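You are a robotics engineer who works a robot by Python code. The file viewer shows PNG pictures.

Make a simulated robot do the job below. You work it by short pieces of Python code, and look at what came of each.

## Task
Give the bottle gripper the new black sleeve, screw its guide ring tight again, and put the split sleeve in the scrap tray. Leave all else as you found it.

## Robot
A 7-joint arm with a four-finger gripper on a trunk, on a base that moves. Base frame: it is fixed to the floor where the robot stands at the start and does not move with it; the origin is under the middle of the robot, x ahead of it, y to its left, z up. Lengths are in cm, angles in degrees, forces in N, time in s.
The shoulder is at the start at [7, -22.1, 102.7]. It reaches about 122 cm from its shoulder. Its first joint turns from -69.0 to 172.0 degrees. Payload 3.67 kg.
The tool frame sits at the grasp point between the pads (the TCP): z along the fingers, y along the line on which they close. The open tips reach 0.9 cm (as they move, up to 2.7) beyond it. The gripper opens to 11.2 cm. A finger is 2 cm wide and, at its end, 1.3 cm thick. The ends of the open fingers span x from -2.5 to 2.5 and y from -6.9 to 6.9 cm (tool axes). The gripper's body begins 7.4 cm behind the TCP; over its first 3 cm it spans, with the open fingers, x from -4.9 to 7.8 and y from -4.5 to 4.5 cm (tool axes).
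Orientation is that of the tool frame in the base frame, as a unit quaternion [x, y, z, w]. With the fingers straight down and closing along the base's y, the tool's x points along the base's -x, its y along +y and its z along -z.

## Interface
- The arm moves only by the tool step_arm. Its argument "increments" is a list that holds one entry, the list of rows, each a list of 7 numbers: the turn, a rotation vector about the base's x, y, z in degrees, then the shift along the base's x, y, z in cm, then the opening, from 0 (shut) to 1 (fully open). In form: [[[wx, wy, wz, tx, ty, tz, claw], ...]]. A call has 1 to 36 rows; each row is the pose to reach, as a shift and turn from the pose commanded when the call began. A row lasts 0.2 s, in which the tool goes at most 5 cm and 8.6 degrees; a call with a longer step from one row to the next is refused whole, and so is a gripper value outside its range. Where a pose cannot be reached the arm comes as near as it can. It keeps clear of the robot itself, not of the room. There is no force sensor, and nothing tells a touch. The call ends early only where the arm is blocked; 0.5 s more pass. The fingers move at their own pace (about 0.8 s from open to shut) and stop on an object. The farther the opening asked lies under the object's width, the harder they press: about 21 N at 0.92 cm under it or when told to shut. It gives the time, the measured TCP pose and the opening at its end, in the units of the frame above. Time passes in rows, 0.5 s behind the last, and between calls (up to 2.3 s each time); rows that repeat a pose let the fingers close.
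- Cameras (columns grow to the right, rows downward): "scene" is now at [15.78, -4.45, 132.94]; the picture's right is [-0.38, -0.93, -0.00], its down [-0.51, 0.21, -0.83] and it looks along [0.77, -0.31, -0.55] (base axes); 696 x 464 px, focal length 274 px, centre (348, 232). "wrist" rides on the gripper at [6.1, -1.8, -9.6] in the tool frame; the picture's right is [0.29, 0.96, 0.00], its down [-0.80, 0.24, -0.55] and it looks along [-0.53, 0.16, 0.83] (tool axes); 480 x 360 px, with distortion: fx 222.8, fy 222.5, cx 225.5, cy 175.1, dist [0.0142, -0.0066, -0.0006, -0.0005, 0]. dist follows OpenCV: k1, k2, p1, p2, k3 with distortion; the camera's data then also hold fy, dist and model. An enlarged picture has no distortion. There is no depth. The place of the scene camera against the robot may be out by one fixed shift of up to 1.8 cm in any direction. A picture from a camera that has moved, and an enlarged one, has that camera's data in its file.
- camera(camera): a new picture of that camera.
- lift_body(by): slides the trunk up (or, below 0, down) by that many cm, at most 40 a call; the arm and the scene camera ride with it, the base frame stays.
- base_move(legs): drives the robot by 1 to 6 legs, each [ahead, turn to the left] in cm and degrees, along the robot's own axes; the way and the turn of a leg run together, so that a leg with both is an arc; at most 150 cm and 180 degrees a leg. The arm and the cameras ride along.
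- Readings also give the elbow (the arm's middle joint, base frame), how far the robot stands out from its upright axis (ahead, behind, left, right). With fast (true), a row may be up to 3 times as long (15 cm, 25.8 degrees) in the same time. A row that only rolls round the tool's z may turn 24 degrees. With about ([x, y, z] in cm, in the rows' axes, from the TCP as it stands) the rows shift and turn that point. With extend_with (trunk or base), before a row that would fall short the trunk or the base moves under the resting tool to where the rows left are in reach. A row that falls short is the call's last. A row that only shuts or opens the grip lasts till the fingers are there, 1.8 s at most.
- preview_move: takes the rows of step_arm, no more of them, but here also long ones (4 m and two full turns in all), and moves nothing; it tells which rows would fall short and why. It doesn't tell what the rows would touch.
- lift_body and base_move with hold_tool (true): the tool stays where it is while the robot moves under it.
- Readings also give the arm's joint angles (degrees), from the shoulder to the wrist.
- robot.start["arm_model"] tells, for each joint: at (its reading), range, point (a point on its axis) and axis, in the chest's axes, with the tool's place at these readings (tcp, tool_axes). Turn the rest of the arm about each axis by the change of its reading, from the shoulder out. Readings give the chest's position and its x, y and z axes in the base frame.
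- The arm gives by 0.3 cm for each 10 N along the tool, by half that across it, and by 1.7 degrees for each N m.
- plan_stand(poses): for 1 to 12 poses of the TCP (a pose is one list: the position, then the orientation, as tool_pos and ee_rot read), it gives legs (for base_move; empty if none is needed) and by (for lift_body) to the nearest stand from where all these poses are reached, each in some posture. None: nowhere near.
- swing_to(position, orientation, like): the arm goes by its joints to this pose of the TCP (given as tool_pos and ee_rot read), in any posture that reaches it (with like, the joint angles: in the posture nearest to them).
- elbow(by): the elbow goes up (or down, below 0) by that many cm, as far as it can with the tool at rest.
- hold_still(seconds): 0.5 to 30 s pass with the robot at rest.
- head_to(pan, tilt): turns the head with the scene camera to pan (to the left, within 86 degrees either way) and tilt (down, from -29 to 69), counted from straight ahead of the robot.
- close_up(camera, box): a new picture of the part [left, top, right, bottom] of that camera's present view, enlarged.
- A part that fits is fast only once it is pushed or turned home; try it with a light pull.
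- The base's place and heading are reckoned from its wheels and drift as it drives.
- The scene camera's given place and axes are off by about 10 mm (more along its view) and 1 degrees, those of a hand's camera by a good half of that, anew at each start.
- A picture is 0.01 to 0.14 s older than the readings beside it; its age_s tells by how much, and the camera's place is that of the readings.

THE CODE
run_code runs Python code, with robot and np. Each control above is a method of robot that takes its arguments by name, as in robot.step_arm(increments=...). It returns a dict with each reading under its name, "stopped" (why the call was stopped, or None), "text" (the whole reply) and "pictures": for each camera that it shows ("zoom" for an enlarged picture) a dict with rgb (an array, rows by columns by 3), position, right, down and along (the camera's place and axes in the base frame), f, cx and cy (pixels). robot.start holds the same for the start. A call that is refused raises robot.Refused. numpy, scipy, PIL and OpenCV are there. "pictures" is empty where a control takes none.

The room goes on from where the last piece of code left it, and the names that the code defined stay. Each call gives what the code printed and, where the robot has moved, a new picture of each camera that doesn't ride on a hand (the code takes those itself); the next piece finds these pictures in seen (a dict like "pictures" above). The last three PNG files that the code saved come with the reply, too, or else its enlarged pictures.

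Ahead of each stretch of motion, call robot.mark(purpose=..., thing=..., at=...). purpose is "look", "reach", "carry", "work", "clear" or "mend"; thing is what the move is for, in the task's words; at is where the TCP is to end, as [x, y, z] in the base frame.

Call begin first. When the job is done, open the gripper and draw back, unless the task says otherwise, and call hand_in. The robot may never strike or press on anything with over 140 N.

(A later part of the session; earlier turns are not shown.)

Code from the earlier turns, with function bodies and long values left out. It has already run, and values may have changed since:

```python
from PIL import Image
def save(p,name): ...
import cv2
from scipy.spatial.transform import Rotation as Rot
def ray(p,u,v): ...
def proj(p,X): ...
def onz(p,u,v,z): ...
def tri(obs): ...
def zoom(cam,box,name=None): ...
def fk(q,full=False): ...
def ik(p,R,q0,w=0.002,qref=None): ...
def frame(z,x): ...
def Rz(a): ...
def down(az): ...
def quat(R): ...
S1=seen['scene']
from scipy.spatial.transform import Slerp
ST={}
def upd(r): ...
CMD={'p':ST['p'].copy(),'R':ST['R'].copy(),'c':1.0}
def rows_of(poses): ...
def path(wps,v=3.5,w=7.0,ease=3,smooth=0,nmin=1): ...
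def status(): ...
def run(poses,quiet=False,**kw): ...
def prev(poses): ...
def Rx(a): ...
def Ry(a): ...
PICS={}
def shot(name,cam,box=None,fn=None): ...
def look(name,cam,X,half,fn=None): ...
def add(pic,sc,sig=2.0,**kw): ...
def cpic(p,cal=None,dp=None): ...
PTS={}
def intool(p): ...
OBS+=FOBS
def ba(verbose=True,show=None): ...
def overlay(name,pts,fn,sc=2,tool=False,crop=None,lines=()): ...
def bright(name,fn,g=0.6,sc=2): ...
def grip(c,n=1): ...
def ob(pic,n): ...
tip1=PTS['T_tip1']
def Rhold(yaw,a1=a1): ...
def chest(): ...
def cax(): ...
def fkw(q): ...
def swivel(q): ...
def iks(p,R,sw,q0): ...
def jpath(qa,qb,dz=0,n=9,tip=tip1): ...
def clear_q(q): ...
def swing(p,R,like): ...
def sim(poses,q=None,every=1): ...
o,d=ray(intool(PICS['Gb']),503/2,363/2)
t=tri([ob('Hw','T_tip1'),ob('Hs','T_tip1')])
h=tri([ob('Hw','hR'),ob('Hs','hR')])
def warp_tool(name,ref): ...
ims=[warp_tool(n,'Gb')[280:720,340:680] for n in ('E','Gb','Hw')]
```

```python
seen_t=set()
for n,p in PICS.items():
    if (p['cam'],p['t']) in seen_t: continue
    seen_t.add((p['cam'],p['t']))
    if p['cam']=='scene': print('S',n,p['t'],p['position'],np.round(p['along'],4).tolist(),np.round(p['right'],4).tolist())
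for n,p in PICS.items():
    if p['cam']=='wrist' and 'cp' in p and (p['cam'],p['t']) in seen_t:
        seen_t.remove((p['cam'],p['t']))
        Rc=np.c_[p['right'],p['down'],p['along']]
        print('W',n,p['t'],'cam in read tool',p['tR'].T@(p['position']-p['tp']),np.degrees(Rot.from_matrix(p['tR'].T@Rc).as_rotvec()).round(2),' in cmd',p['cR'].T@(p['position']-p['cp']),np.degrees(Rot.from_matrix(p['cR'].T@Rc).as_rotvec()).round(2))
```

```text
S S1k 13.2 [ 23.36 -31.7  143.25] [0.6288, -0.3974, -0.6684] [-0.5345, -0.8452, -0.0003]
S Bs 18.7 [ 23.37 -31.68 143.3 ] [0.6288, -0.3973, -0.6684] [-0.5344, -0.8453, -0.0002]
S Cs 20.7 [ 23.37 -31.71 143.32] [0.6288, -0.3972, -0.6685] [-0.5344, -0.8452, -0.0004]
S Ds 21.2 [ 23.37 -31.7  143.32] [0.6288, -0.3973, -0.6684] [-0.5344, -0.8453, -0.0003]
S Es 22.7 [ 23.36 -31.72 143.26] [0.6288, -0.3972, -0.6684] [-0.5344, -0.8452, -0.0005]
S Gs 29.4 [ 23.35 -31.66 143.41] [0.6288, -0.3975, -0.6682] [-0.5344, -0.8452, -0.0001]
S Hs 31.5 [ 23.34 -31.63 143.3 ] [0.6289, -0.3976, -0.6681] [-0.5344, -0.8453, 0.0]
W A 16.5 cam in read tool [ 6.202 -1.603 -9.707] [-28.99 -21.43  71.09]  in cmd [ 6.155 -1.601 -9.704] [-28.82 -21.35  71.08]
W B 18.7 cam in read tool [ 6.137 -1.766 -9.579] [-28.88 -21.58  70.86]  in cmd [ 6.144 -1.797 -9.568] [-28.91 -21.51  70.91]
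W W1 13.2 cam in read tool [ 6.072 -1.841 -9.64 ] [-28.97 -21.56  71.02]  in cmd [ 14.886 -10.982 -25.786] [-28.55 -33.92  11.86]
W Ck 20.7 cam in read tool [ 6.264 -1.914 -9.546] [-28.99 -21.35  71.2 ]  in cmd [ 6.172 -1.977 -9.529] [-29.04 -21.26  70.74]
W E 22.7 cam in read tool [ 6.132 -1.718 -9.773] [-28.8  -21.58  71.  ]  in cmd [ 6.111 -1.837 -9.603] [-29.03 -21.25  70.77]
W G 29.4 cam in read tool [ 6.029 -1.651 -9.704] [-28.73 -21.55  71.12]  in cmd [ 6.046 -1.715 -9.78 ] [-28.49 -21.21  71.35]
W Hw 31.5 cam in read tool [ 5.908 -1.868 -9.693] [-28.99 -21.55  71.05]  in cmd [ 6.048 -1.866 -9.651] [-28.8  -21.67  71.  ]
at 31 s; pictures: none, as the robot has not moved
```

```python
def camR(p):
    Rc=np.c_[p['right'],p['down'],p['along']]; U,_,Vt=np.linalg.svd(Rc); return U@Vt
MP=np.array([6.11,-1.78,-9.65]); MR=Rot.from_rotvec(np.radians([-28.91,-21.51,71.05])).as_matrix()
def pose_cam(p):
    R=camR(p)@MR.T; return np.array(p['position'])-R@MP,R
def upd(r):
    ST['r']=r; ST['p'],ST['R']=pose_cam(robot.camera(camera='wrist')['pictures']['wrist']); return r
upd(ST['r']); status()
wp={p['t']:pose_cam(p) for p in PICS.values() if p['cam']=='wrist'}
for p in PICS.values():
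    if p['t'] in wp: p['tp'],p['tR']=wp[p['t']]
ba(show=['T_','bolt','bp','hR','kFR','scr','LFL'])
t=tri([ob('Hw','T_tip1'),ob('Hs','T_tip1')]); h=tri([ob('Hw','hR'),ob('Hs','hR')]); print(t,h,h[0]-t[0]); print(ST['p']+ST['R']@PTS['T_tip1']); print(ST['D'])
```

```text
t 31.5 stop None p [ 60.171 -37.668  95.032] dp [-0.1  -0.08  0.05] dR [-0.09  0.1  -0.13] open 0.61 q [143.0, -9.2, 38.4, 129.2, -70.8, -66.1, 167.4] el [47.73, -41.06, 153.62] chest 114.64
cal {'w': array([-0.777, -0.072,  0.93 ,  0.008, -0.056,  0.051]), 's': array([-0.257,  0.32 ,  2.354, -0.348,  0.007,  0.517])} sd [0.026 0.041 0.089 0.091 0.089 0.106 0.26  0.193 0.208 0.16  0.213 0.098]
half gap, ztip {1.88: array([1.01 , 2.712]), 11.19: array([5.645, 0.886])} dx 0.02297264214214044
LFL [ 56.424 -70.086  85.98 ] [0.05 0.05 0.06]
boltL [ 68.515 -50.011  85.746] [0.15 0.11 0.19]
boltR [ 66.523 -63.987  86.263] [0.08 0.08 0.1 ]
bpBR [ 71.08  -63.102  85.906] [0.11 0.08 0.11]
bpFL [ 63.757 -50.6    85.816] [0.09 0.09 0.11]
bpFR [ 62.315 -62.175  85.955] [0.06 0.07 0.07]
hR [ 61.125 -41.25   86.544] [0.05 0.07 0.06]
kFR [ 59.35  -43.     86.569] [0.04 0.06 0.05]
scrR [ 66.836 -60.76   99.136] [0.09 0.07 0.09]
T_tip1 [ 2.987 -0.027  7.116] [0.03 0.02 0.06]
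rms 0.6259252145135634
  big ('W1k', 'LFL') [0.019 2.306]
  big ('Bs', 'Fp0') [3.457 2.268]
(array([ 60.956, -40.606,  87.997]), [0.006, 0.006]) (array([ 61.097, -41.229,  86.578]), [0.004, 0.004]) [ 0.14  -0.624 -1.419]
[ 60.977 -40.652  87.96 ]
{13.2: array([-0.005,  0.009, -0.002,  0.089,  0.072,  0.03 ]), 16.5: array([-0.016, -0.017, -0.008, -0.134,  0.095, -0.002]), 18.7: array([ 0.036,  0.006,  0.015,  0.031, -0.042, -0.023]), 22.7: array([-0.003,  0.001, -0.006, -0.015,  0.013,  0.002]), 29.4: array([-0.007, -0.017,  0.001, -0.08 ,  0.   ,  0.002]), 31.5: array([ 0.006,  0.017,  0.001,  0.02 , -0.011,  0.009])}
at 31 s; pictures: none, as the robot has not moved
```

```python
def plane(pic,sc,a,b):
    c=cpic(PICS[pic]); f=lambda t:ray(c,(t[0]+.5)/sc-.5,(t[1]+.5)/sc-.5)[1]
    n=np.cross(f(a),f(b)); return n/np.linalg.norm(n)
n1=plane('Hs',1.5,(517,151),(567,318))+plane('Hs',1.5,(557,108),(614,311)); n2=plane('Hw',2,(464,652),(512,425))+plane('Hw',2,(539,690),(589,449))
ax=np.cross(n1,n2); ax/=np.linalg.norm(ax)*-np.sign(ax[2]); print(ax, ST['R'].T@ax)
def align(a,b):
    a=np.array(a,float)/np.linalg.norm(a);b=np.array(b,float)/np.linalg.norm(b);c=np.cross(a,b);s=np.linalg.norm(c)
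    return Rot.from_rotvec(c/s*np.arctan2(s,a@b)).as_matrix() if s>1e-9 else np.eye(3)
tip1=ST['R'].T@(t[0]-ST['p']); hR=h[0].copy(); print(tip1)
a1=np.array([np.sin(np.radians(44.7)),0,np.cos(np.radians(44.7))]); print(ST['R']@a1)
```

```text
[ 0.007 -0.026 -1.   ] [0.705 0.002 0.709]
[ 2.995 -0.033  7.054]
[ 0.006 -0.029 -1.   ]
at 31 s; pictures: none, as the robot has not moved
```

```python
Rh2=align(CMD['R']@a1,[0,0,-1])@CMD['R']
tgt=hR+[0,0,0.3]-Rh2@tip1
run(path([(tgt,Rh2,0)],v=1.0,ease=2))
print('tip-hole',ST['p']+ST['R']@tip1-hR)
look('Iw','wrist',hR+[0,0,0.3],40); bright('Iw','a.png',g=0.7); look('Is','scene',hR+[0,0.3,0.8],20); bright('Is','b.png',g=0.7,sc=1.5)
```

```text
t 32.7 stop None p [ 60.31  -38.343  94.065] dp [-0.04  0.15  0.07] dR [0.12 0.02 0.01] open 0.61 q [142.4, -8.2, 37.2, 129.9, -72.3, -64.1, 167.7] el [48.04, -42.36, 153.49] chest 114.64
tip-hole [-0.041  0.17   0.359]
at 33 s; pictures: scene, a.png, b.png
```

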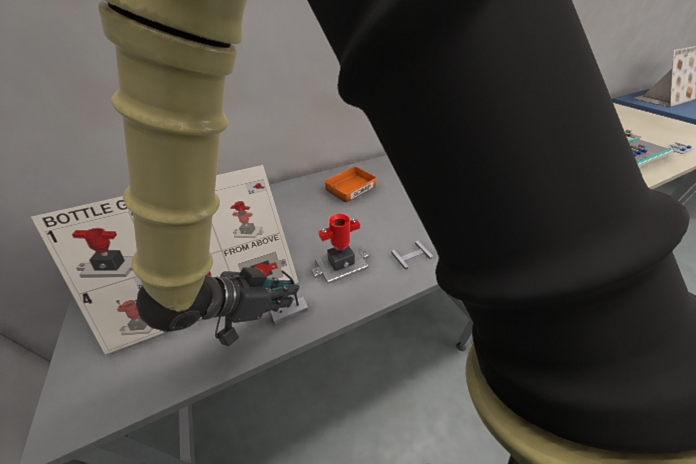

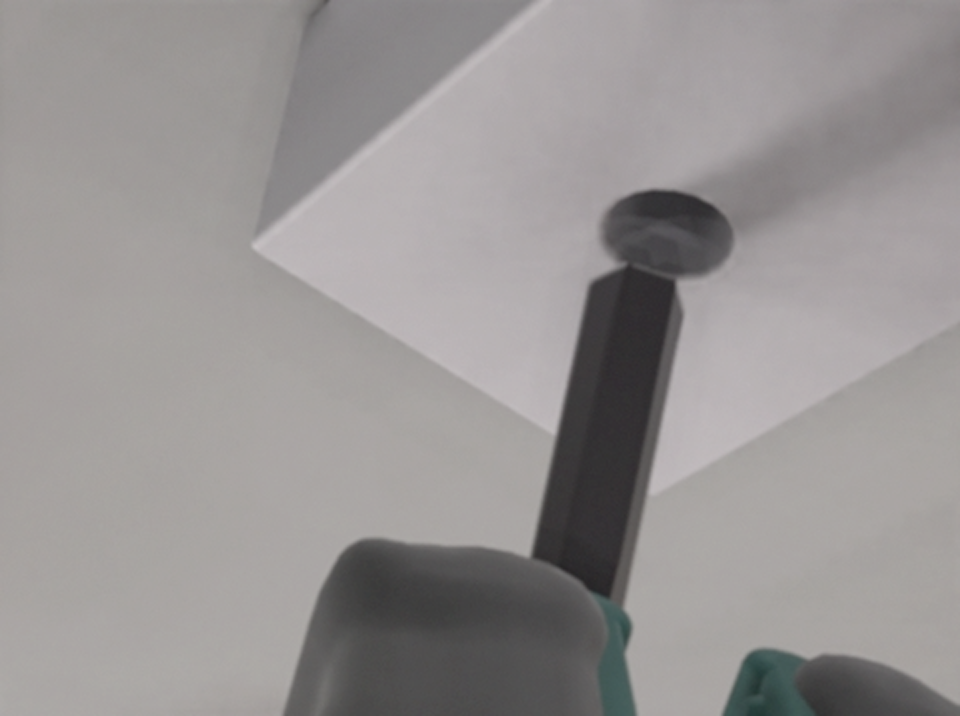

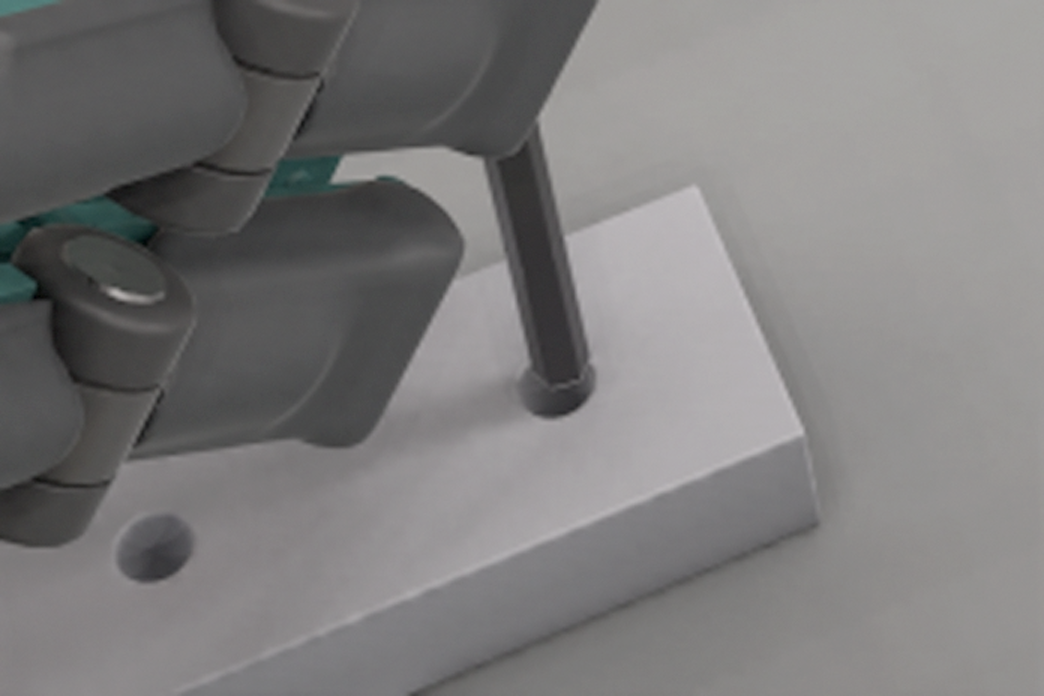

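```python
def px(pic,sc,u,v): return (cpic(PICS[pic]),(u+.5)/sc-.5,(v+.5)/sc-.5)
t=tri([px('Iw',2,635.5,301),px('Is',1.5,561.5,366)]); h=tri([px('Iw',2,667,233),px('Is',1.5,557,383)]); print(t,h,t[0]-h[0]); print(ST['r']['tool_pos'],CMD['p'],ST['p'])
# hole size
a=onz(*px('Iw',2,601,228),86.55);b=onz(*px('Iw',2,734,239),86.55);print(np.linalg.norm(a-b))
```

```text
(array([ 61.19 , -41.333,  86.735]), [0.009, 0.009]) (array([ 61.302, -41.286,  86.283]), [0.023, 0.023]) [-0.112 -0.047  0.452]
[60.44, -38.56, 94.05] [ 60.348 -38.497  93.999] [ 60.31  -38.343  94.065]
0.7479899022254172
at 33 s; pictures: none, as the robot has not moved
```

```python
def upd(r):
    ST['r']=r; pc,Rc=pose_cam(robot.camera(camera='wrist')['pictures']['wrist'])
    ST['p']=(pc+np.array(r['tool_pos']))/2; ST['R']=Rot.from_quat([quat(Rc),r['ee_rot']]).mean().as_matrix(); return r
p0=CMD['p']+[0.11,0.05,0]
run(path([(p0+[0,0,-0.2],None,0),(p0+[0,0,-1.45],None,0)],v=0.35,ease=1))
look('Jw','wrist',hR+[0,0,0.3],40); bright('Jw','a.png',g=0.7); look('Js','scene',hR+[0,0.5,3.5],36); bright('Js','b.png',g=0.7,sc=1.5)
```

```text
t 34.3 stop None p [ 60.42  -38.517  92.557] dp [-0.04 -0.07  0.01] dR [ 0.06 -0.08 -0.14] open 0.61 q [140.7, -9.2, 36.4, 129.5, -73.5, -63.4, 169.3] el [49.4, -41.63, 152.44] chest 114.68
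at 34 s; pictures: scene, a.png, b.png
```

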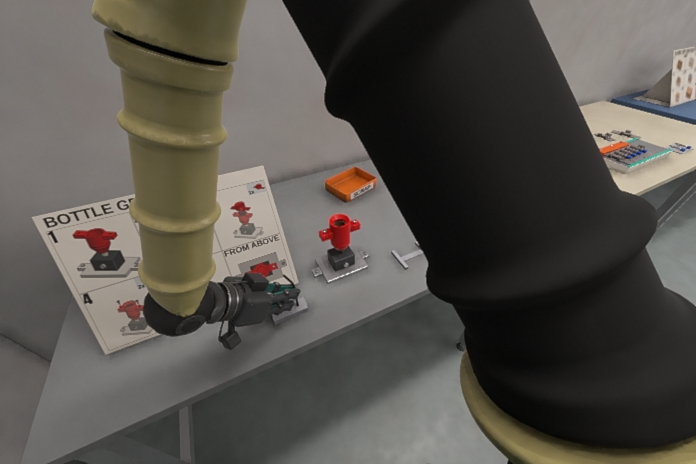

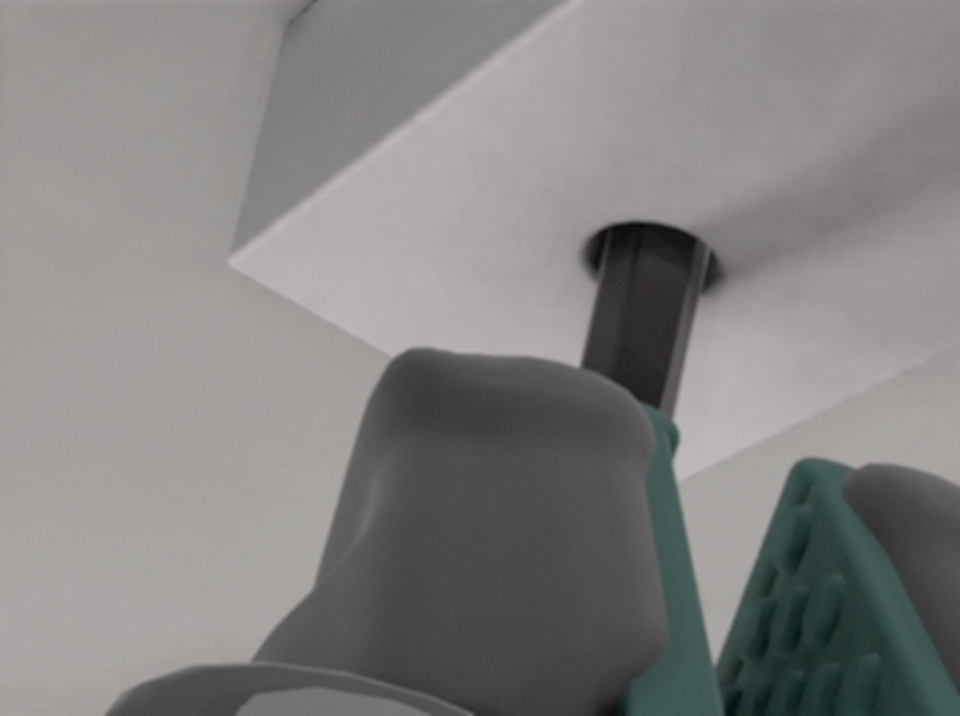

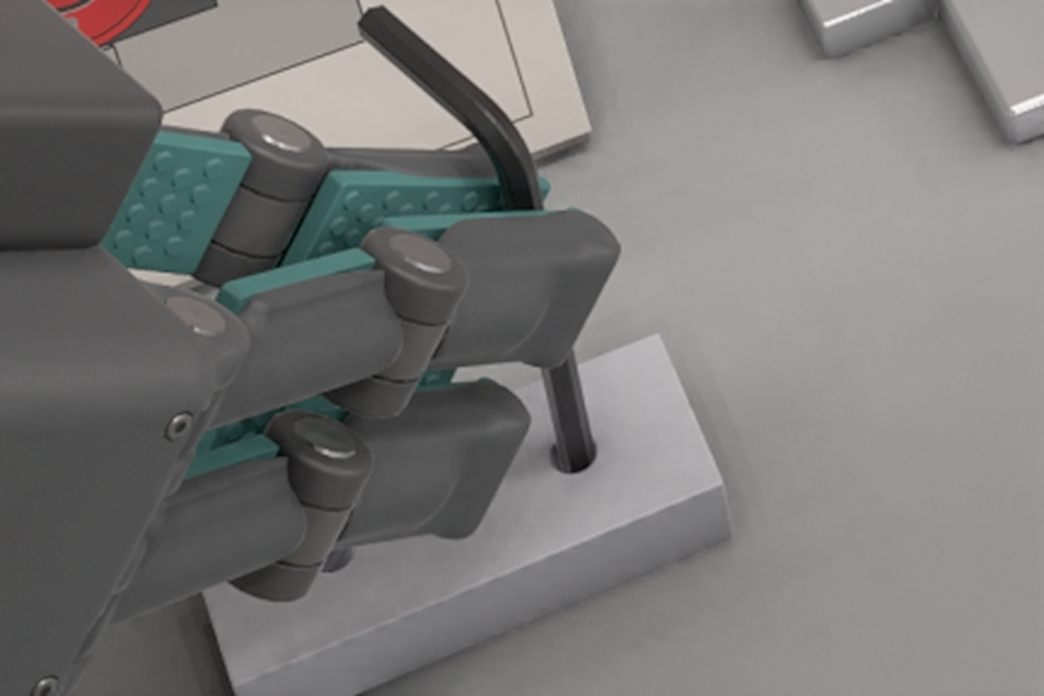

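```python
run(path([(CMD['p']+[0,0,-0.25],None,0)],v=0.3,ease=0),quiet=True)
HOLD=dict(p=CMD['p'].copy(),R=CMD['R'].copy(),q=ST['r']['joint angles'])
robot.mark(purpose='clear',thing='hex key standing in the holder block',at=list(map(float,CMD['p']-4*CMD['R'][:,2])))
run([(CMD['p'].copy(),CMD['R'].copy(),c) for c in (0.09,0.14,0.2,0.26,0.3)]+path([(CMD['p']-4.5*CMD['R'][:,2],None,0.3)],v=2,ease=2)[0:0])
look('Ks','scene',hR+[0,0.5,4.5],40); bright('Ks','a.png',g=0.7,sc=1.5); look('Kw','wrist',hR+[0,0,4],110); bright('Kw','b.png',g=0.7)
```

```text
t 37.0 stop None p [ 60.494 -38.42   92.317] dp [0.04 0.03 0.02] dR [ 0.15  0.05 -0.05] open 3.42 q [140.5, -9.4, 36.3, 129.3, -73.5, -63.2, 169.4] el [49.67, -41.4, 152.48] chest 114.68
at 37 s; pictures: scene, a.png, b.png
```

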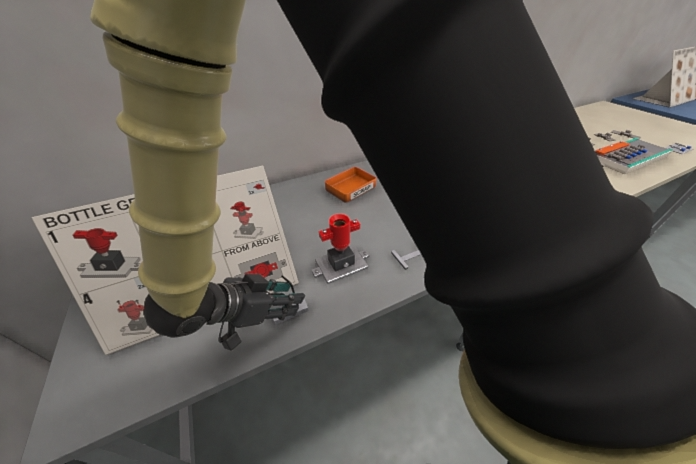

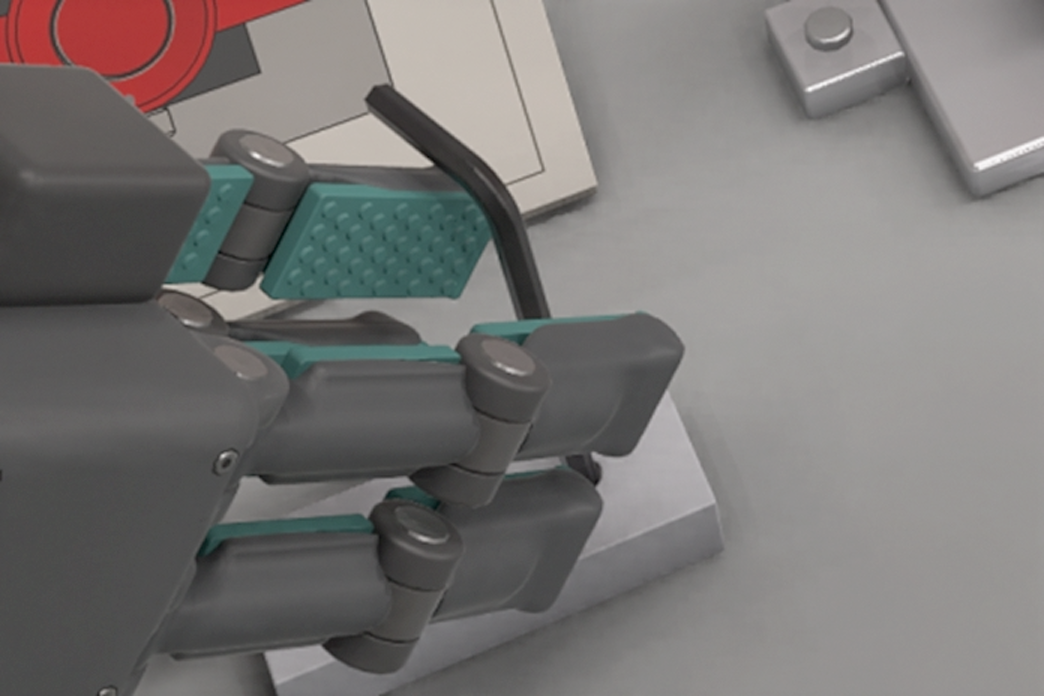

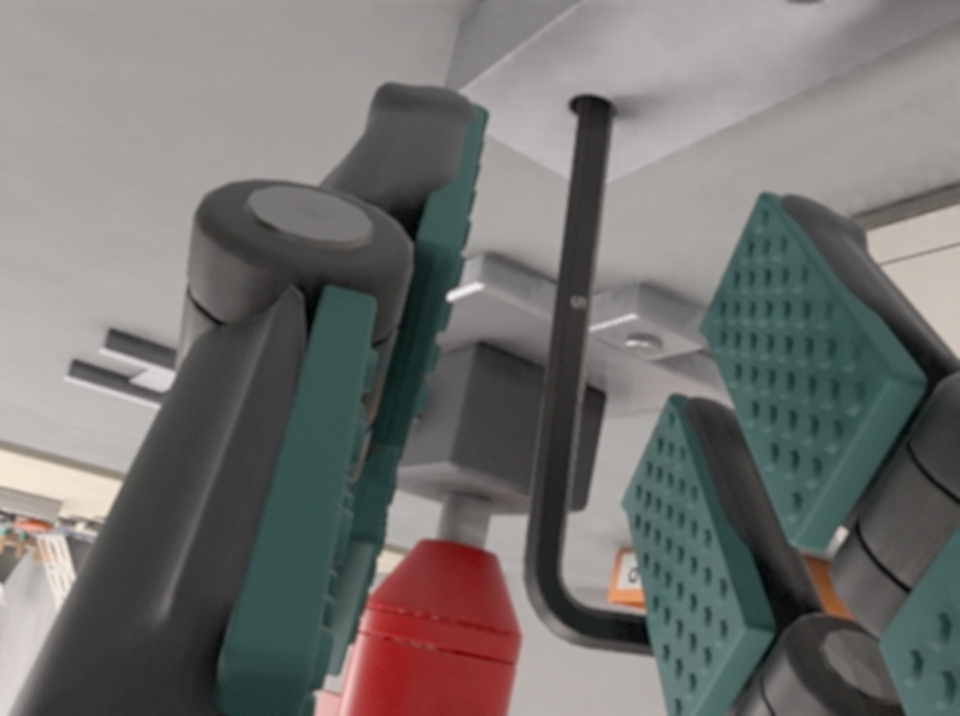

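```python
n1=plane('Ks',1.5,(497,232),(521,316))+plane('Ks',1.5,(521,218),(549,316)); n2=plane('Kw',2,(530,520),(578,112))+plane('Kw',2,(564,520),(612,116))
ax=np.cross(n1,n2); ax/=np.linalg.norm(ax)*-np.sign(ax[2]); print('long',ax,np.degrees(np.arccos(-ax[2])))
n1=plane('Ks',1.5,(368,104),(446,166))+plane('Ks',1.5,(388,88),(466,147))
sd=np.cross(n1,ax); sd/=np.linalg.norm(sd)*np.sign(sd[0]); print('short',sd,np.degrees(np.arctan2(sd[1],sd[0])))
hR=np.array([61.17,-41.25,86.53])
# short tip: ray meets the L plane
nL=np.cross(ax,sd); o,d=ray(*px('Ks',1.5,377,96)); X=o+d*((hR-o)@nL)/(d@nL); print(X,(X-hR)@sd,(X-hR)@-ax)
Rg=frame(ax,-sd); top=hR-ax*7.5
Gg=top-Rg@[1.5,0,1.2]; print(Gg)
p1=CMD['p']-5*CMD['R'][:,2]
Rm=Slerp([0,1],Rot.from_matrix([CMD['R'],Rg]))(0.6).as_matrix()
PH=path([(p1,None,0.3),([60,-37,101.5],Rm,0.25),(Gg-5*ax,Rg,0.2)],smooth=2); prev(PH); sim(PH,every=2)
```

```text
long [-0.082 -0.011 -0.997] 4.761988850115385
short [ 0.961  0.266 -0.082] 15.467057322335332
[ 64.972 -40.289  93.836] 3.3068504478449054 7.60436784665412
[ 63.327 -40.757  95.077]
every row is in reach
1 [ 60. -38.  93.] [141.  -9.  37. 129. -73. -64. 169.] 0.0 [ 49. -41. 153.] 16
3 [ 60. -36.  95.] [143.  -8.  40. 129. -71. -65. 165.] 0.0 [ 47. -42. 154.] 18
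5 [ 60. -36.  97.] [145.  -3.  43. 131. -73. -64. 155.] 0.0 [ 46. -46. 155.] 21
7 [ 60. -36.  98.] [145.   4.  44. 133. -75. -62. 141.] 0.0 [ 45. -52. 156.] 26
9 [ 60. -36. 100.] [145.  11.  45. 134. -76. -60. 126.] 0.0 [ 44. -59. 155.] 31
11 [ 60. -37. 101.] [144.  18.  47. 134. -74. -60. 109.] 0.0 [ 44. -65. 154.] 37
13 [ 61. -38. 101.] [141.  24.  48. 132. -72. -60.  91.] 0.0 [ 44. -71. 151.] 44
15 [ 62. -39. 101.] [137.  30.  49. 130. -68. -62.  72.] 0.0 [ 44. -75. 147.] 50
17 [ 63. -40. 100.] [133.  34.  51. 126. -64. -65.  56.] 0.0 [ 45. -78. 144.] 55
19 [ 64. -41. 100.] [131.  35.  52. 125. -63. -66.  49.] 0.0 [ 45. -79. 142.] 56
at 37 s; pictures: scene
```

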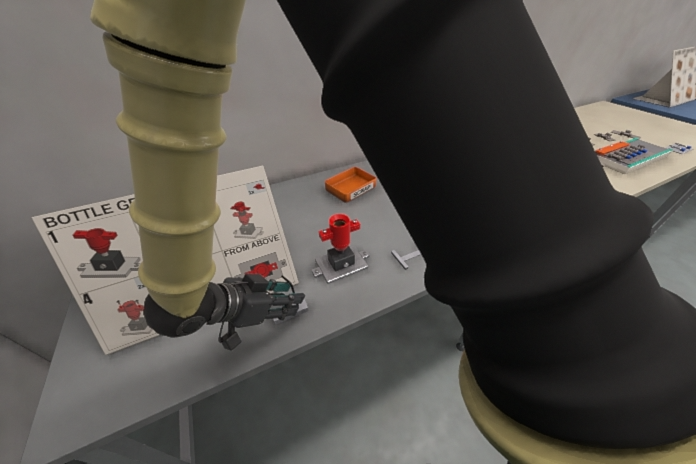

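```python
robot.mark(purpose='reach',thing='hex key, gripped from above for turning',at=list(map(float,Gg)))
run(PH)
look('Lw','wrist',hR+[0.5,0,4.5],90); bright('Lw','a.png',g=0.7); look('Ls','scene',hR+[1.5,0.3,7],46); bright('Ls','b.png',g=0.7,sc=1.5)
```

```text
t 41.1 stop None p [ 63.798 -40.66   99.991] dp [ 0.06  0.04 -0.07] dR [-0.03 -0.05  0.01] open 2.27 q [131.9, 34.6, 51.2, 124.9, -62.3, -65.4, 49.2] el [44.98, -79.13, 142.57] chest 114.71
at 41 s; pictures: scene, a.png, b.png
```

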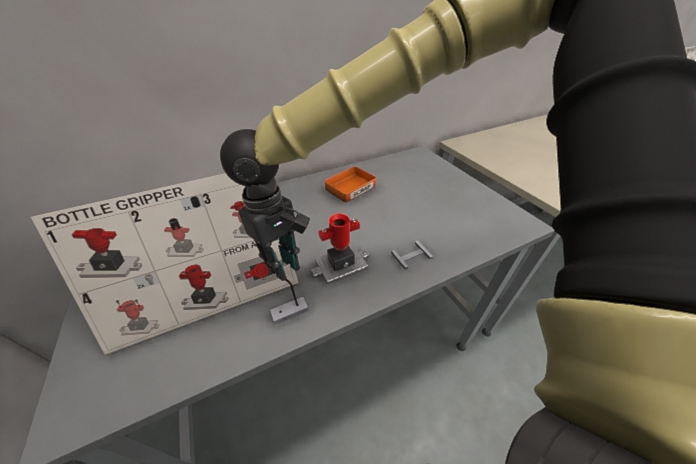

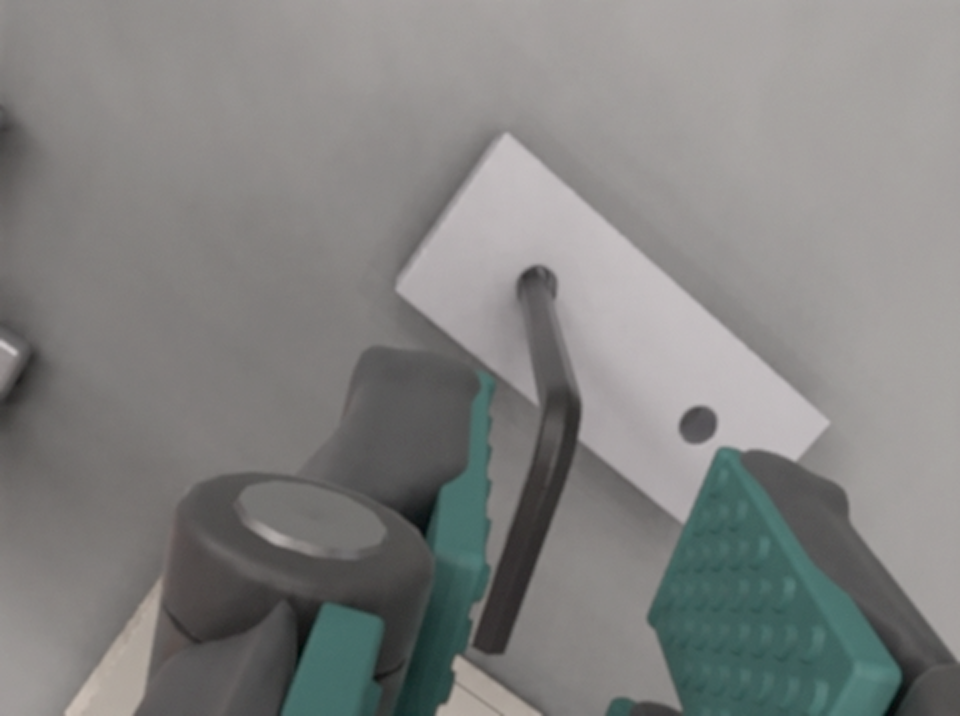

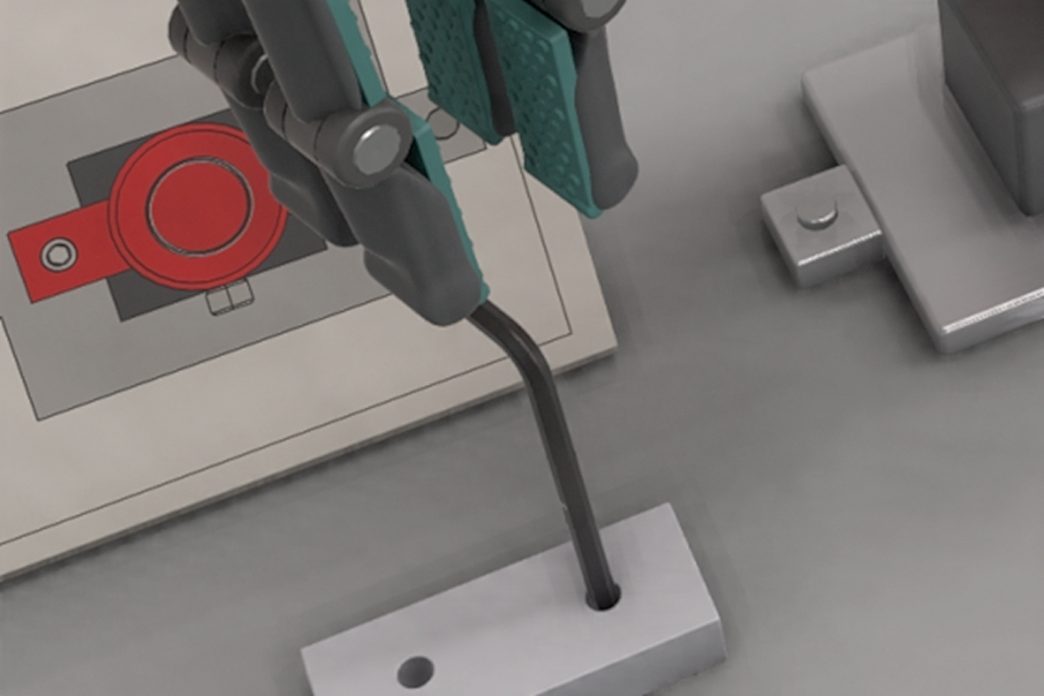

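```python
N=np.array([plane('Ks',1.5,(497,232),(521,316))+plane('Ks',1.5,(521,218),(549,316)),plane('Kw',2,(530,520),(578,112))+plane('Kw',2,(564,520),(612,116)),plane('Ls',1.5,(533,405),(590,600))+plane('Ls',1.5,(556,390),(617,598)),0.4*(plane('Lw',2,(541,400),(521,295))+plane('Lw',2,(578,395),(552,290)))])
ax=np.linalg.svd(N)[2][-1]; ax*=-np.sign(ax[2]); print(ax,N@ax)
print(tri([px('Ls',1.5,603,597),px('Lw',2,537,284),px('Kw',2,592,106)]), tri([px('Ks',1.5,377,96),px('Lw',2,488,648)]))
n1=plane('Lw',2,(540,440),(473,645))+plane('Lw',2,(575,445),(503,652)); sd2=np.cross(n1,ax); sd2/=np.linalg.norm(sd2)*np.sign(sd2[0]); print(sd2,sd)
top=hR-ax*7.6
overlay('Lw',[hR,top+sd2*3.3],'a.png',lines=[[hR,top,top+3.3*sd2]]); overlay('Ls',[hR],'b.png',sc=1.5,lines=[[hR,top,top+3.3*sd2]])
```

```text
[-0.082 -0.012 -0.997] [-0.003 -0.001  0.004 -0.003]
(array([ 61.185, -41.12 ,  86.518]), [0.075, 0.108, 0.051]) (array([ 65.029, -40.171,  93.948]), [0.16, 0.16])
[ 0.957  0.277 -0.082] [ 0.961  0.266 -0.082]
at 41 s; pictures: a.png, b.png
```

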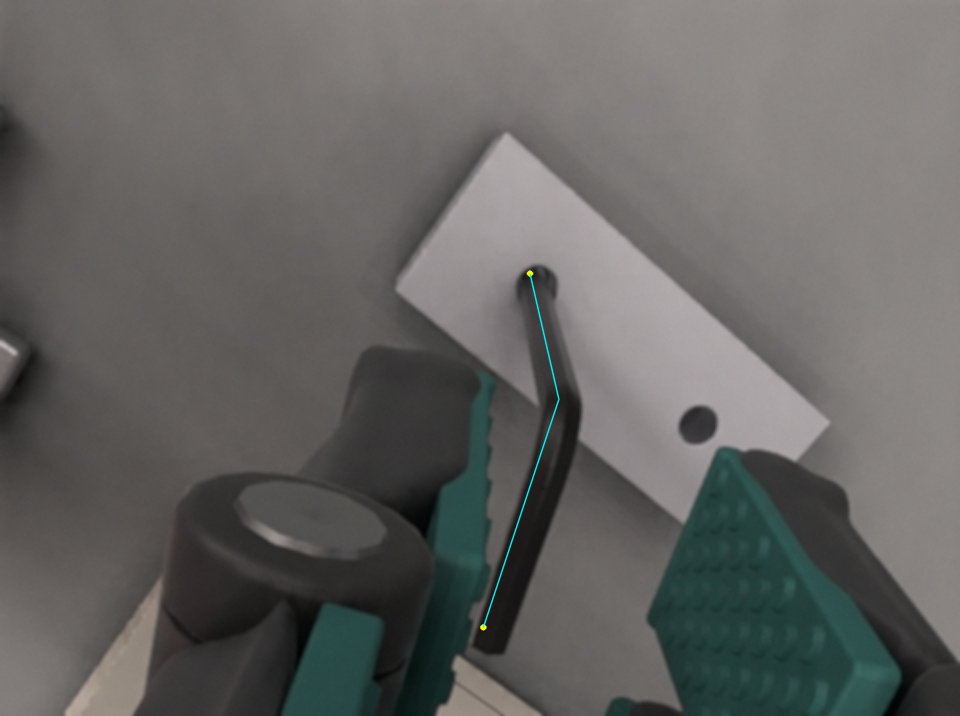

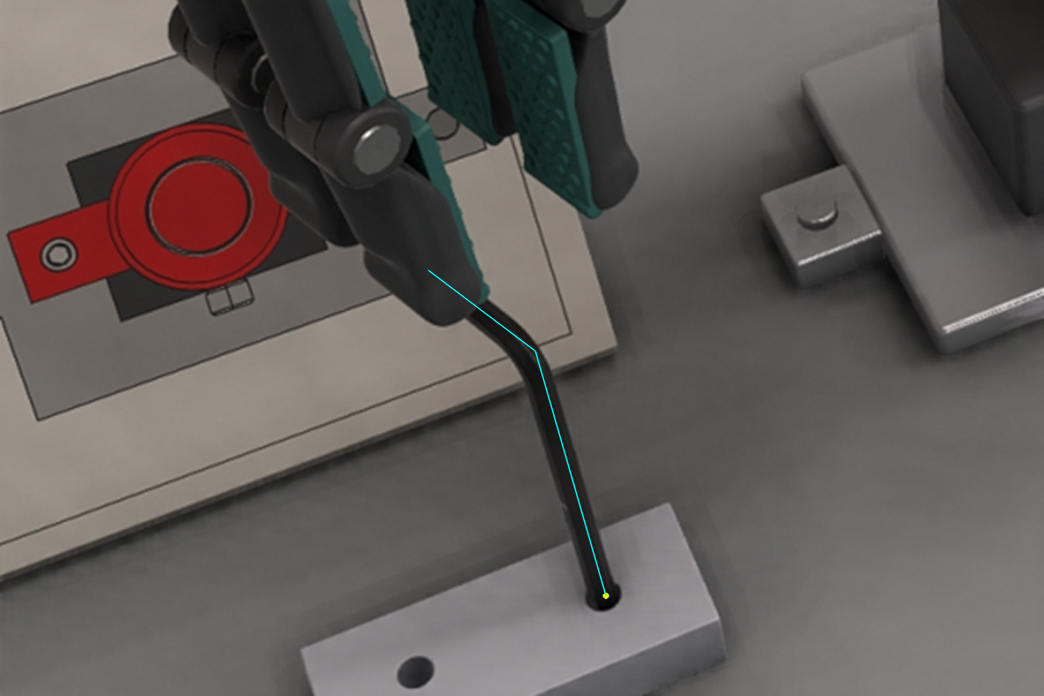

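```python
sd=(sd+sd2)/2; sd/=np.linalg.norm(sd); Rg=frame(ax,-sd)
top=hR+[0.12,0.12,0]-ax*7.6
Gg=top-Rg@[1.6,0,1.0]; print(Gg)
run(path([(Gg-2*ax,Rg,0.16),(Gg,Rg,0.13)],v=1.8,smooth=0.5),quiet=True)
run([(Gg,Rg,0.09),(Gg,Rg,0.06),(Gg,Rg,0.0)])
REG=dict(p=Gg.copy(),R=Rg.copy())
look('Mw','wrist',hR+[0.5,0,3],70); bright('Mw','a.png',g=0.7); look('Ms','scene',hR+[1,0.3,5],40); bright('Ms','b.png',g=0.7,sc=1.5)
```

```text
[ 63.533 -40.592  94.968]
t 44.2 stop None p [ 63.537 -40.597  94.95 ] dp [ 0.   -0.01 -0.02] dR [ 0.11  0.1  -0.12] open 0.53 q [128.1, 33.4, 49.1, 125.7, -67.0, -61.6, 51.4] el [47.54, -78.29, 140.61] chest 114.76
at 44 s; pictures: scene, a.png, b.png
```

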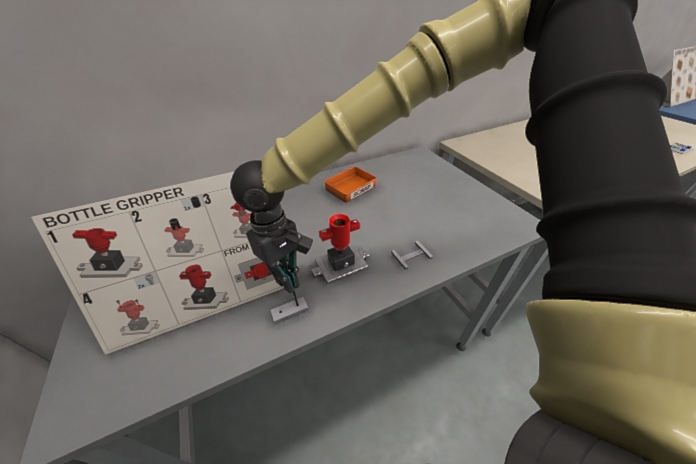

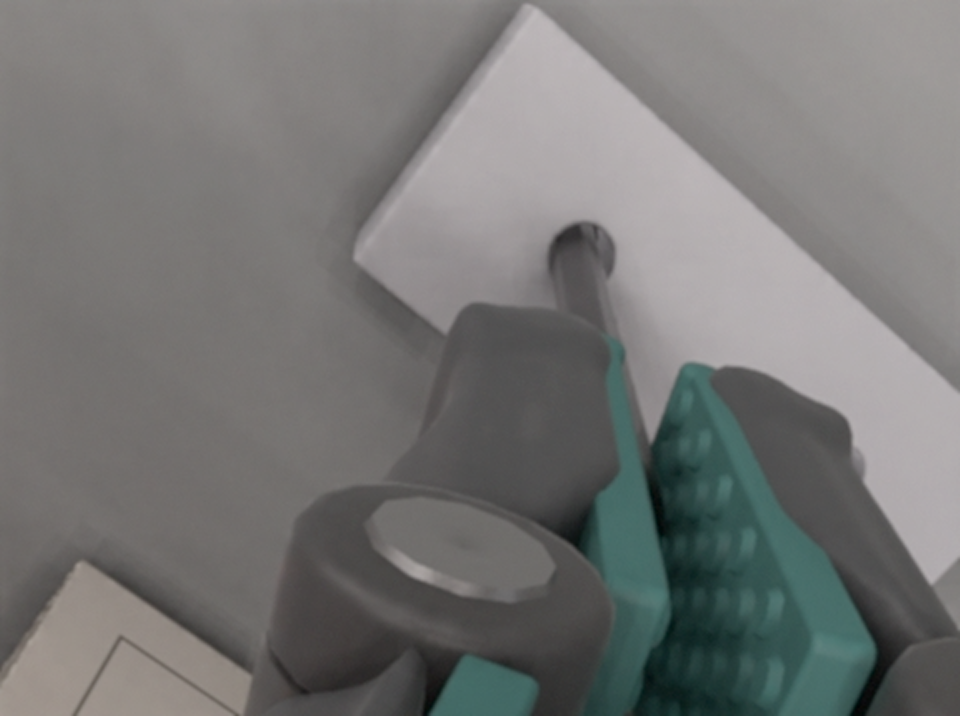

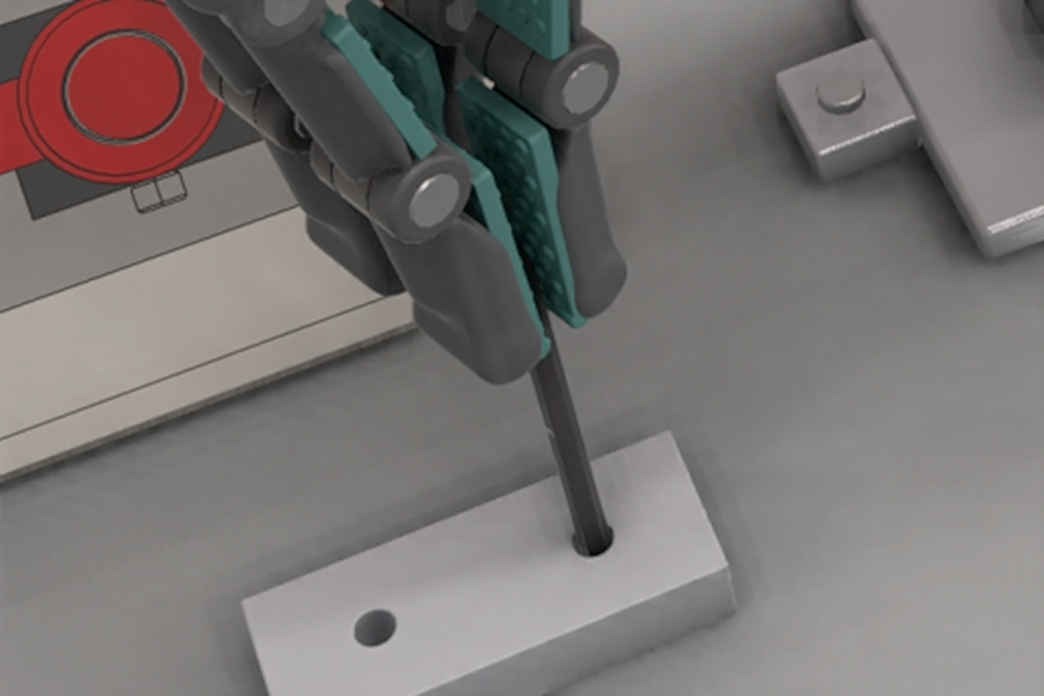

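```python
def rect(name,c,half=0.8,n=400,cam=None):
    """view from above of plane z=c[2]; picture up = +x, left = +y"""
    p=cam or cpic(PICS[name]); g=np.linspace(half,-half,n); X,Y=np.meshgrid(g,g,indexing='ij')
    uv=proj(p,np.stack([c[0]+X,c[1]+Y,np.full_like(X,c[2])],-1)).astype(np.float32)
    return cv2.remap(PICS[name]['rgb'],uv[...,0],uv[...,1],cv2.INTER_CUBIC)
zs=99.14
sL=onz(*ob('Eg','scrL'),zs); sR=onz(*ob('Eg','scrR'),zs); print(sL,sR,np.linalg.norm(sL-sR))
look('MgL','scene',sL,12); look('MgR','scene',sR,12)
Image.fromarray(np.hstack([rect('MgL',sL),rect('MgR',sR)])).save('a.png')
S=dict(robot.start['pictures']['scene'],cam='scene'); S1=dict(S1,cam='scene')
print('sign top R',tri([(cpic(S),392,137),(cpic(S1),262,165)]),'top L',tri([(cpic(S),229,152),(cpic(S1),31,216)]),'bottom R',tri([(cpic(S),408,246),(cpic(S1),299,283)]))
```

```text
[ 67.707 -52.891  99.14 ] [ 66.826 -60.756  99.14 ] 7.914020344745826
sign top R (array([ 85.313, -46.417, 110.052]), [0.39, 0.39]) top L (array([ 90.985,  -3.42 , 109.724]), [0.366, 0.366]) bottom R (array([ 69.22 , -44.83 ,  83.553]), [0.269, 0.269])
at 44 s; pictures: a.png
```

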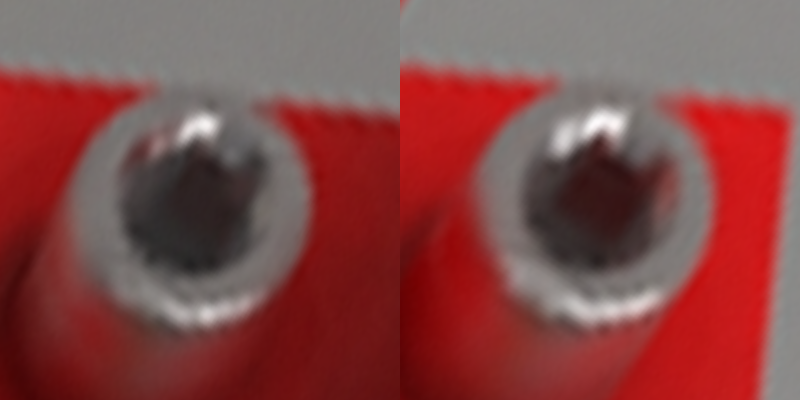

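```python
tip2=np.array([1.6,0,10.1])
Rs=down(114); pre=sL+[0,0,4]-Rs@tip2
Rm=Slerp([0,1],Rot.from_matrix([Rg,Rs]))(0.5).as_matrix()
PH=path([(Gg-3*ax,Rg,0)],v=1.5,ease=2)[:-2]
PH=path([(Gg-3.5*ax,Rg,0),([65,-44.5,111.5],Rm,0),(pre,Rs,0)],smooth=1.2,v=3); prev(PH); q=sim(PH,every=4)
robot.mark(purpose='carry',thing='hex key to the left screw of the guide ring',at=list(map(float,pre)))
run(PH)
look('Nw','wrist',sL+[0,0,1.5],40); bright('Nw','a.png',g=0.8); look('Ns','scene',sL+[0,0,4],34); bright('Ns','b.png',g=0.8,sc=1.5); shot('Nf','wrist',[0,0,480,360],'c.png');
```

```text
every row is in reach
1 [ 64. -41.  96.] [129.  34.  49. 125. -66. -62.  51.] 0.0 [ 47. -78. 141.] 55
5 [ 64. -42. 104.] [136.  36.  50. 124. -59. -67.  61.] 0.0 [ 42. -80. 145.] 55
9 [ 65. -45. 111.] [145.  38.  47. 121. -52. -70.  81.] 0.0 [ 37. -80. 148.] 54
13 [ 68. -52. 113.] [150.  40.  39. 118. -52. -70. 100.] 0.0 [ 33. -82. 149.] 52
16 [ 68. -54. 113.] [152.  40.  36. 117. -52. -70. 107.] 0.0 [ 32. -82. 150.] 52
t 48.5 stop None p [ 68.383 -54.31  113.323] dp [0.03 0.04 0.08] dR [ 0.03 -0.26  0.1 ] open 0.53 q [152.1, 40.5, 36.3, 116.9, -52.0, -70.2, 107.3] el [31.74, -82.16, 149.53] chest 114.72
at 49 s; pictures: scene, a.png, b.png, c.png
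```

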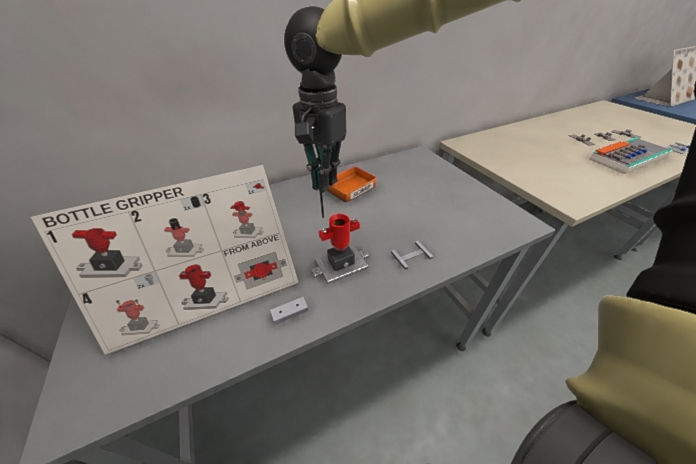

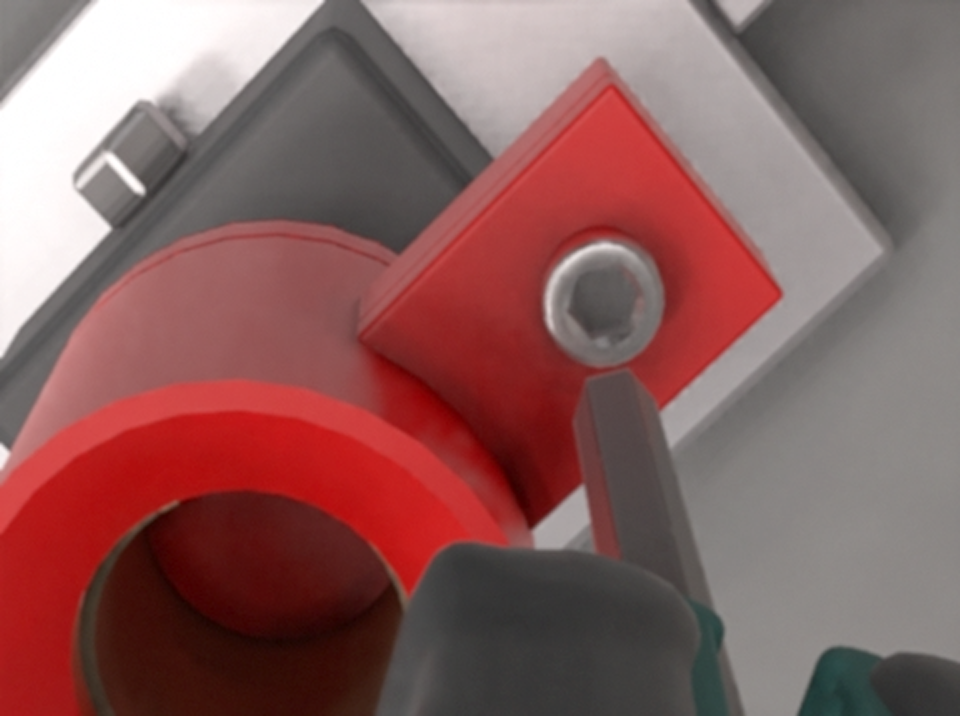

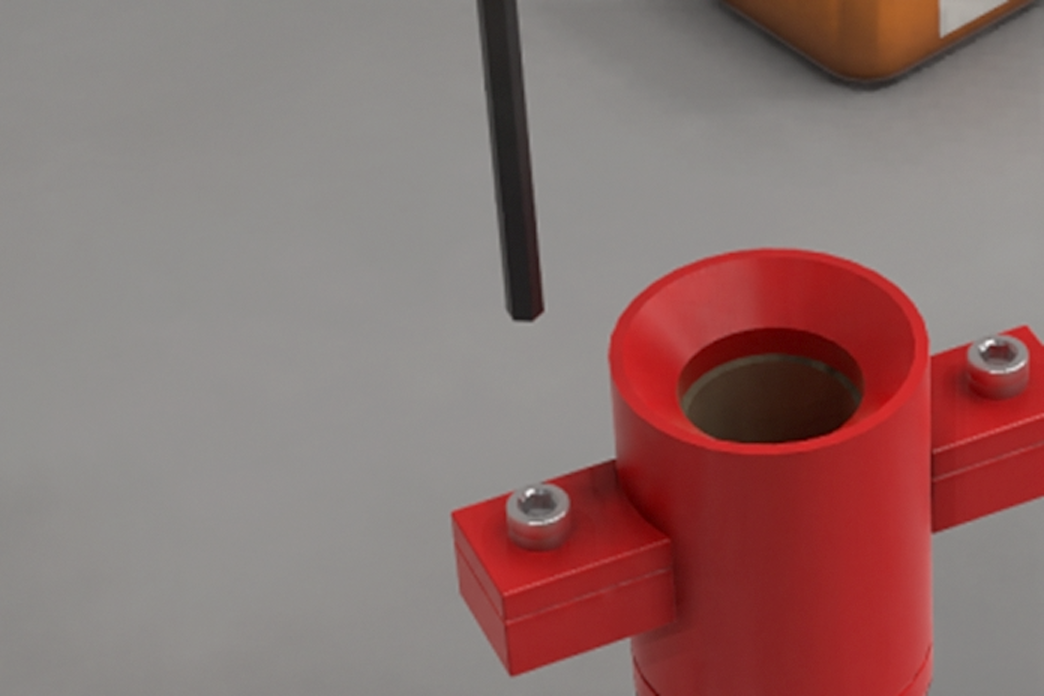

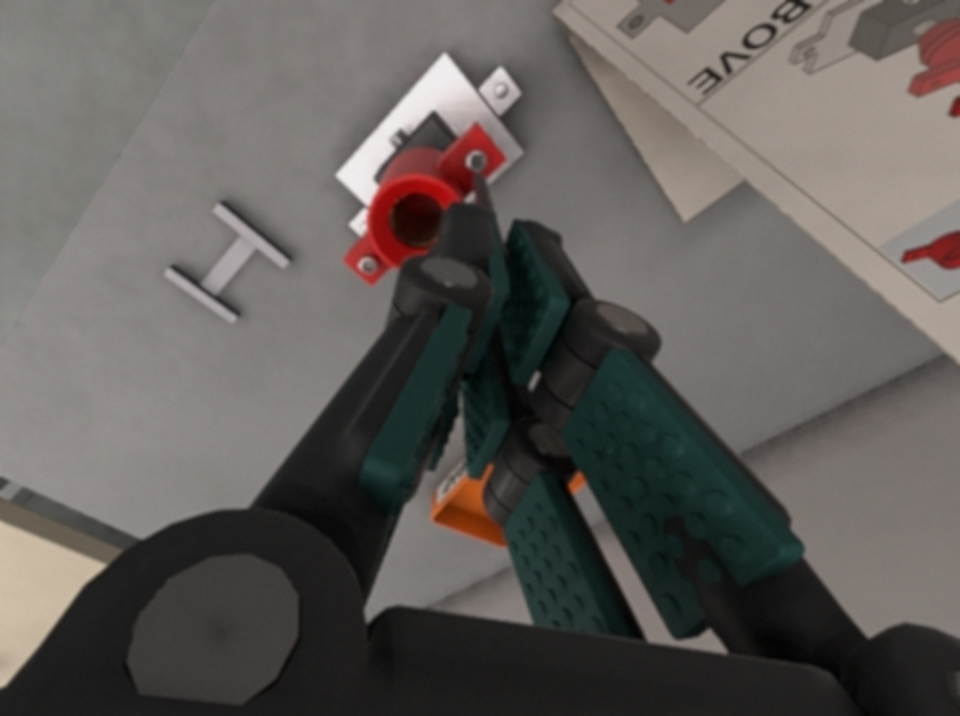

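```python
look('NwR','wrist',sR,40)
add('Nw',2,2,scrL=(604,302),eLF=(611,83),eLB=(782,294),T_tip3=(616,411))
add('Ns',1.5,1.5,scrL=(538,504),scrR=(997,355),eLF=(503,598),eLB=(452,513),T_tip3=(525,305))
add('Nf',2,1.5,scrR=(367,265),boltL=(502,90),bpFL=(445,53),bpFR=(336,176))
PTS['T_tip3']=tip2.copy()
t=tri([ob('Nw','T_tip3'),ob('Ns','T_tip3')]); h=tri([ob('Nw','scrL'),ob('Ns','scrL')]); print(t,h,t[0]-h[0]); print(intool(PICS['Nw'])['position'], PICS['Nw']['tR'].T@(t[0]-PICS['Nw']['tp']))
pc,Rc=pose_cam(PICS['Nw']); print(pc,CMD['p'],ST['r']['tool_pos'],'tip in tool',Rc.T@(t[0]-pc))
cL=onz(*ob('Nw','scrL'),h[0][2]); cR=onz(*ob('Nf','scrR'),h[0][2]); print(cL,cR)
a=rect('Nw',cL,0.7);b=rect('NwR',cR,0.7);c=rect('Nw',t[0],0.7)
Image.fromarray(np.hstack([a,b,c])).save('a.png')
```

```text
(array([ 67.813, -52.958, 102.91 ]), [0.015, 0.015]) (array([ 67.968, -52.944,  98.859]), [0.028, 0.028]) [-0.155 -0.014  4.051]
[ 5.364 -2.41  -8.811] [ 1.482 -0.014 10.411]
[ 68.397 -54.4   113.296] [ 68.358 -54.353 113.24 ] [68.37, -54.22, 113.35] tip in tool [ 1.572  0.023 10.384]
[ 67.979 -52.918  98.859] [ 66.988 -60.962  98.859]
at 49 s; pictures: a.png
```

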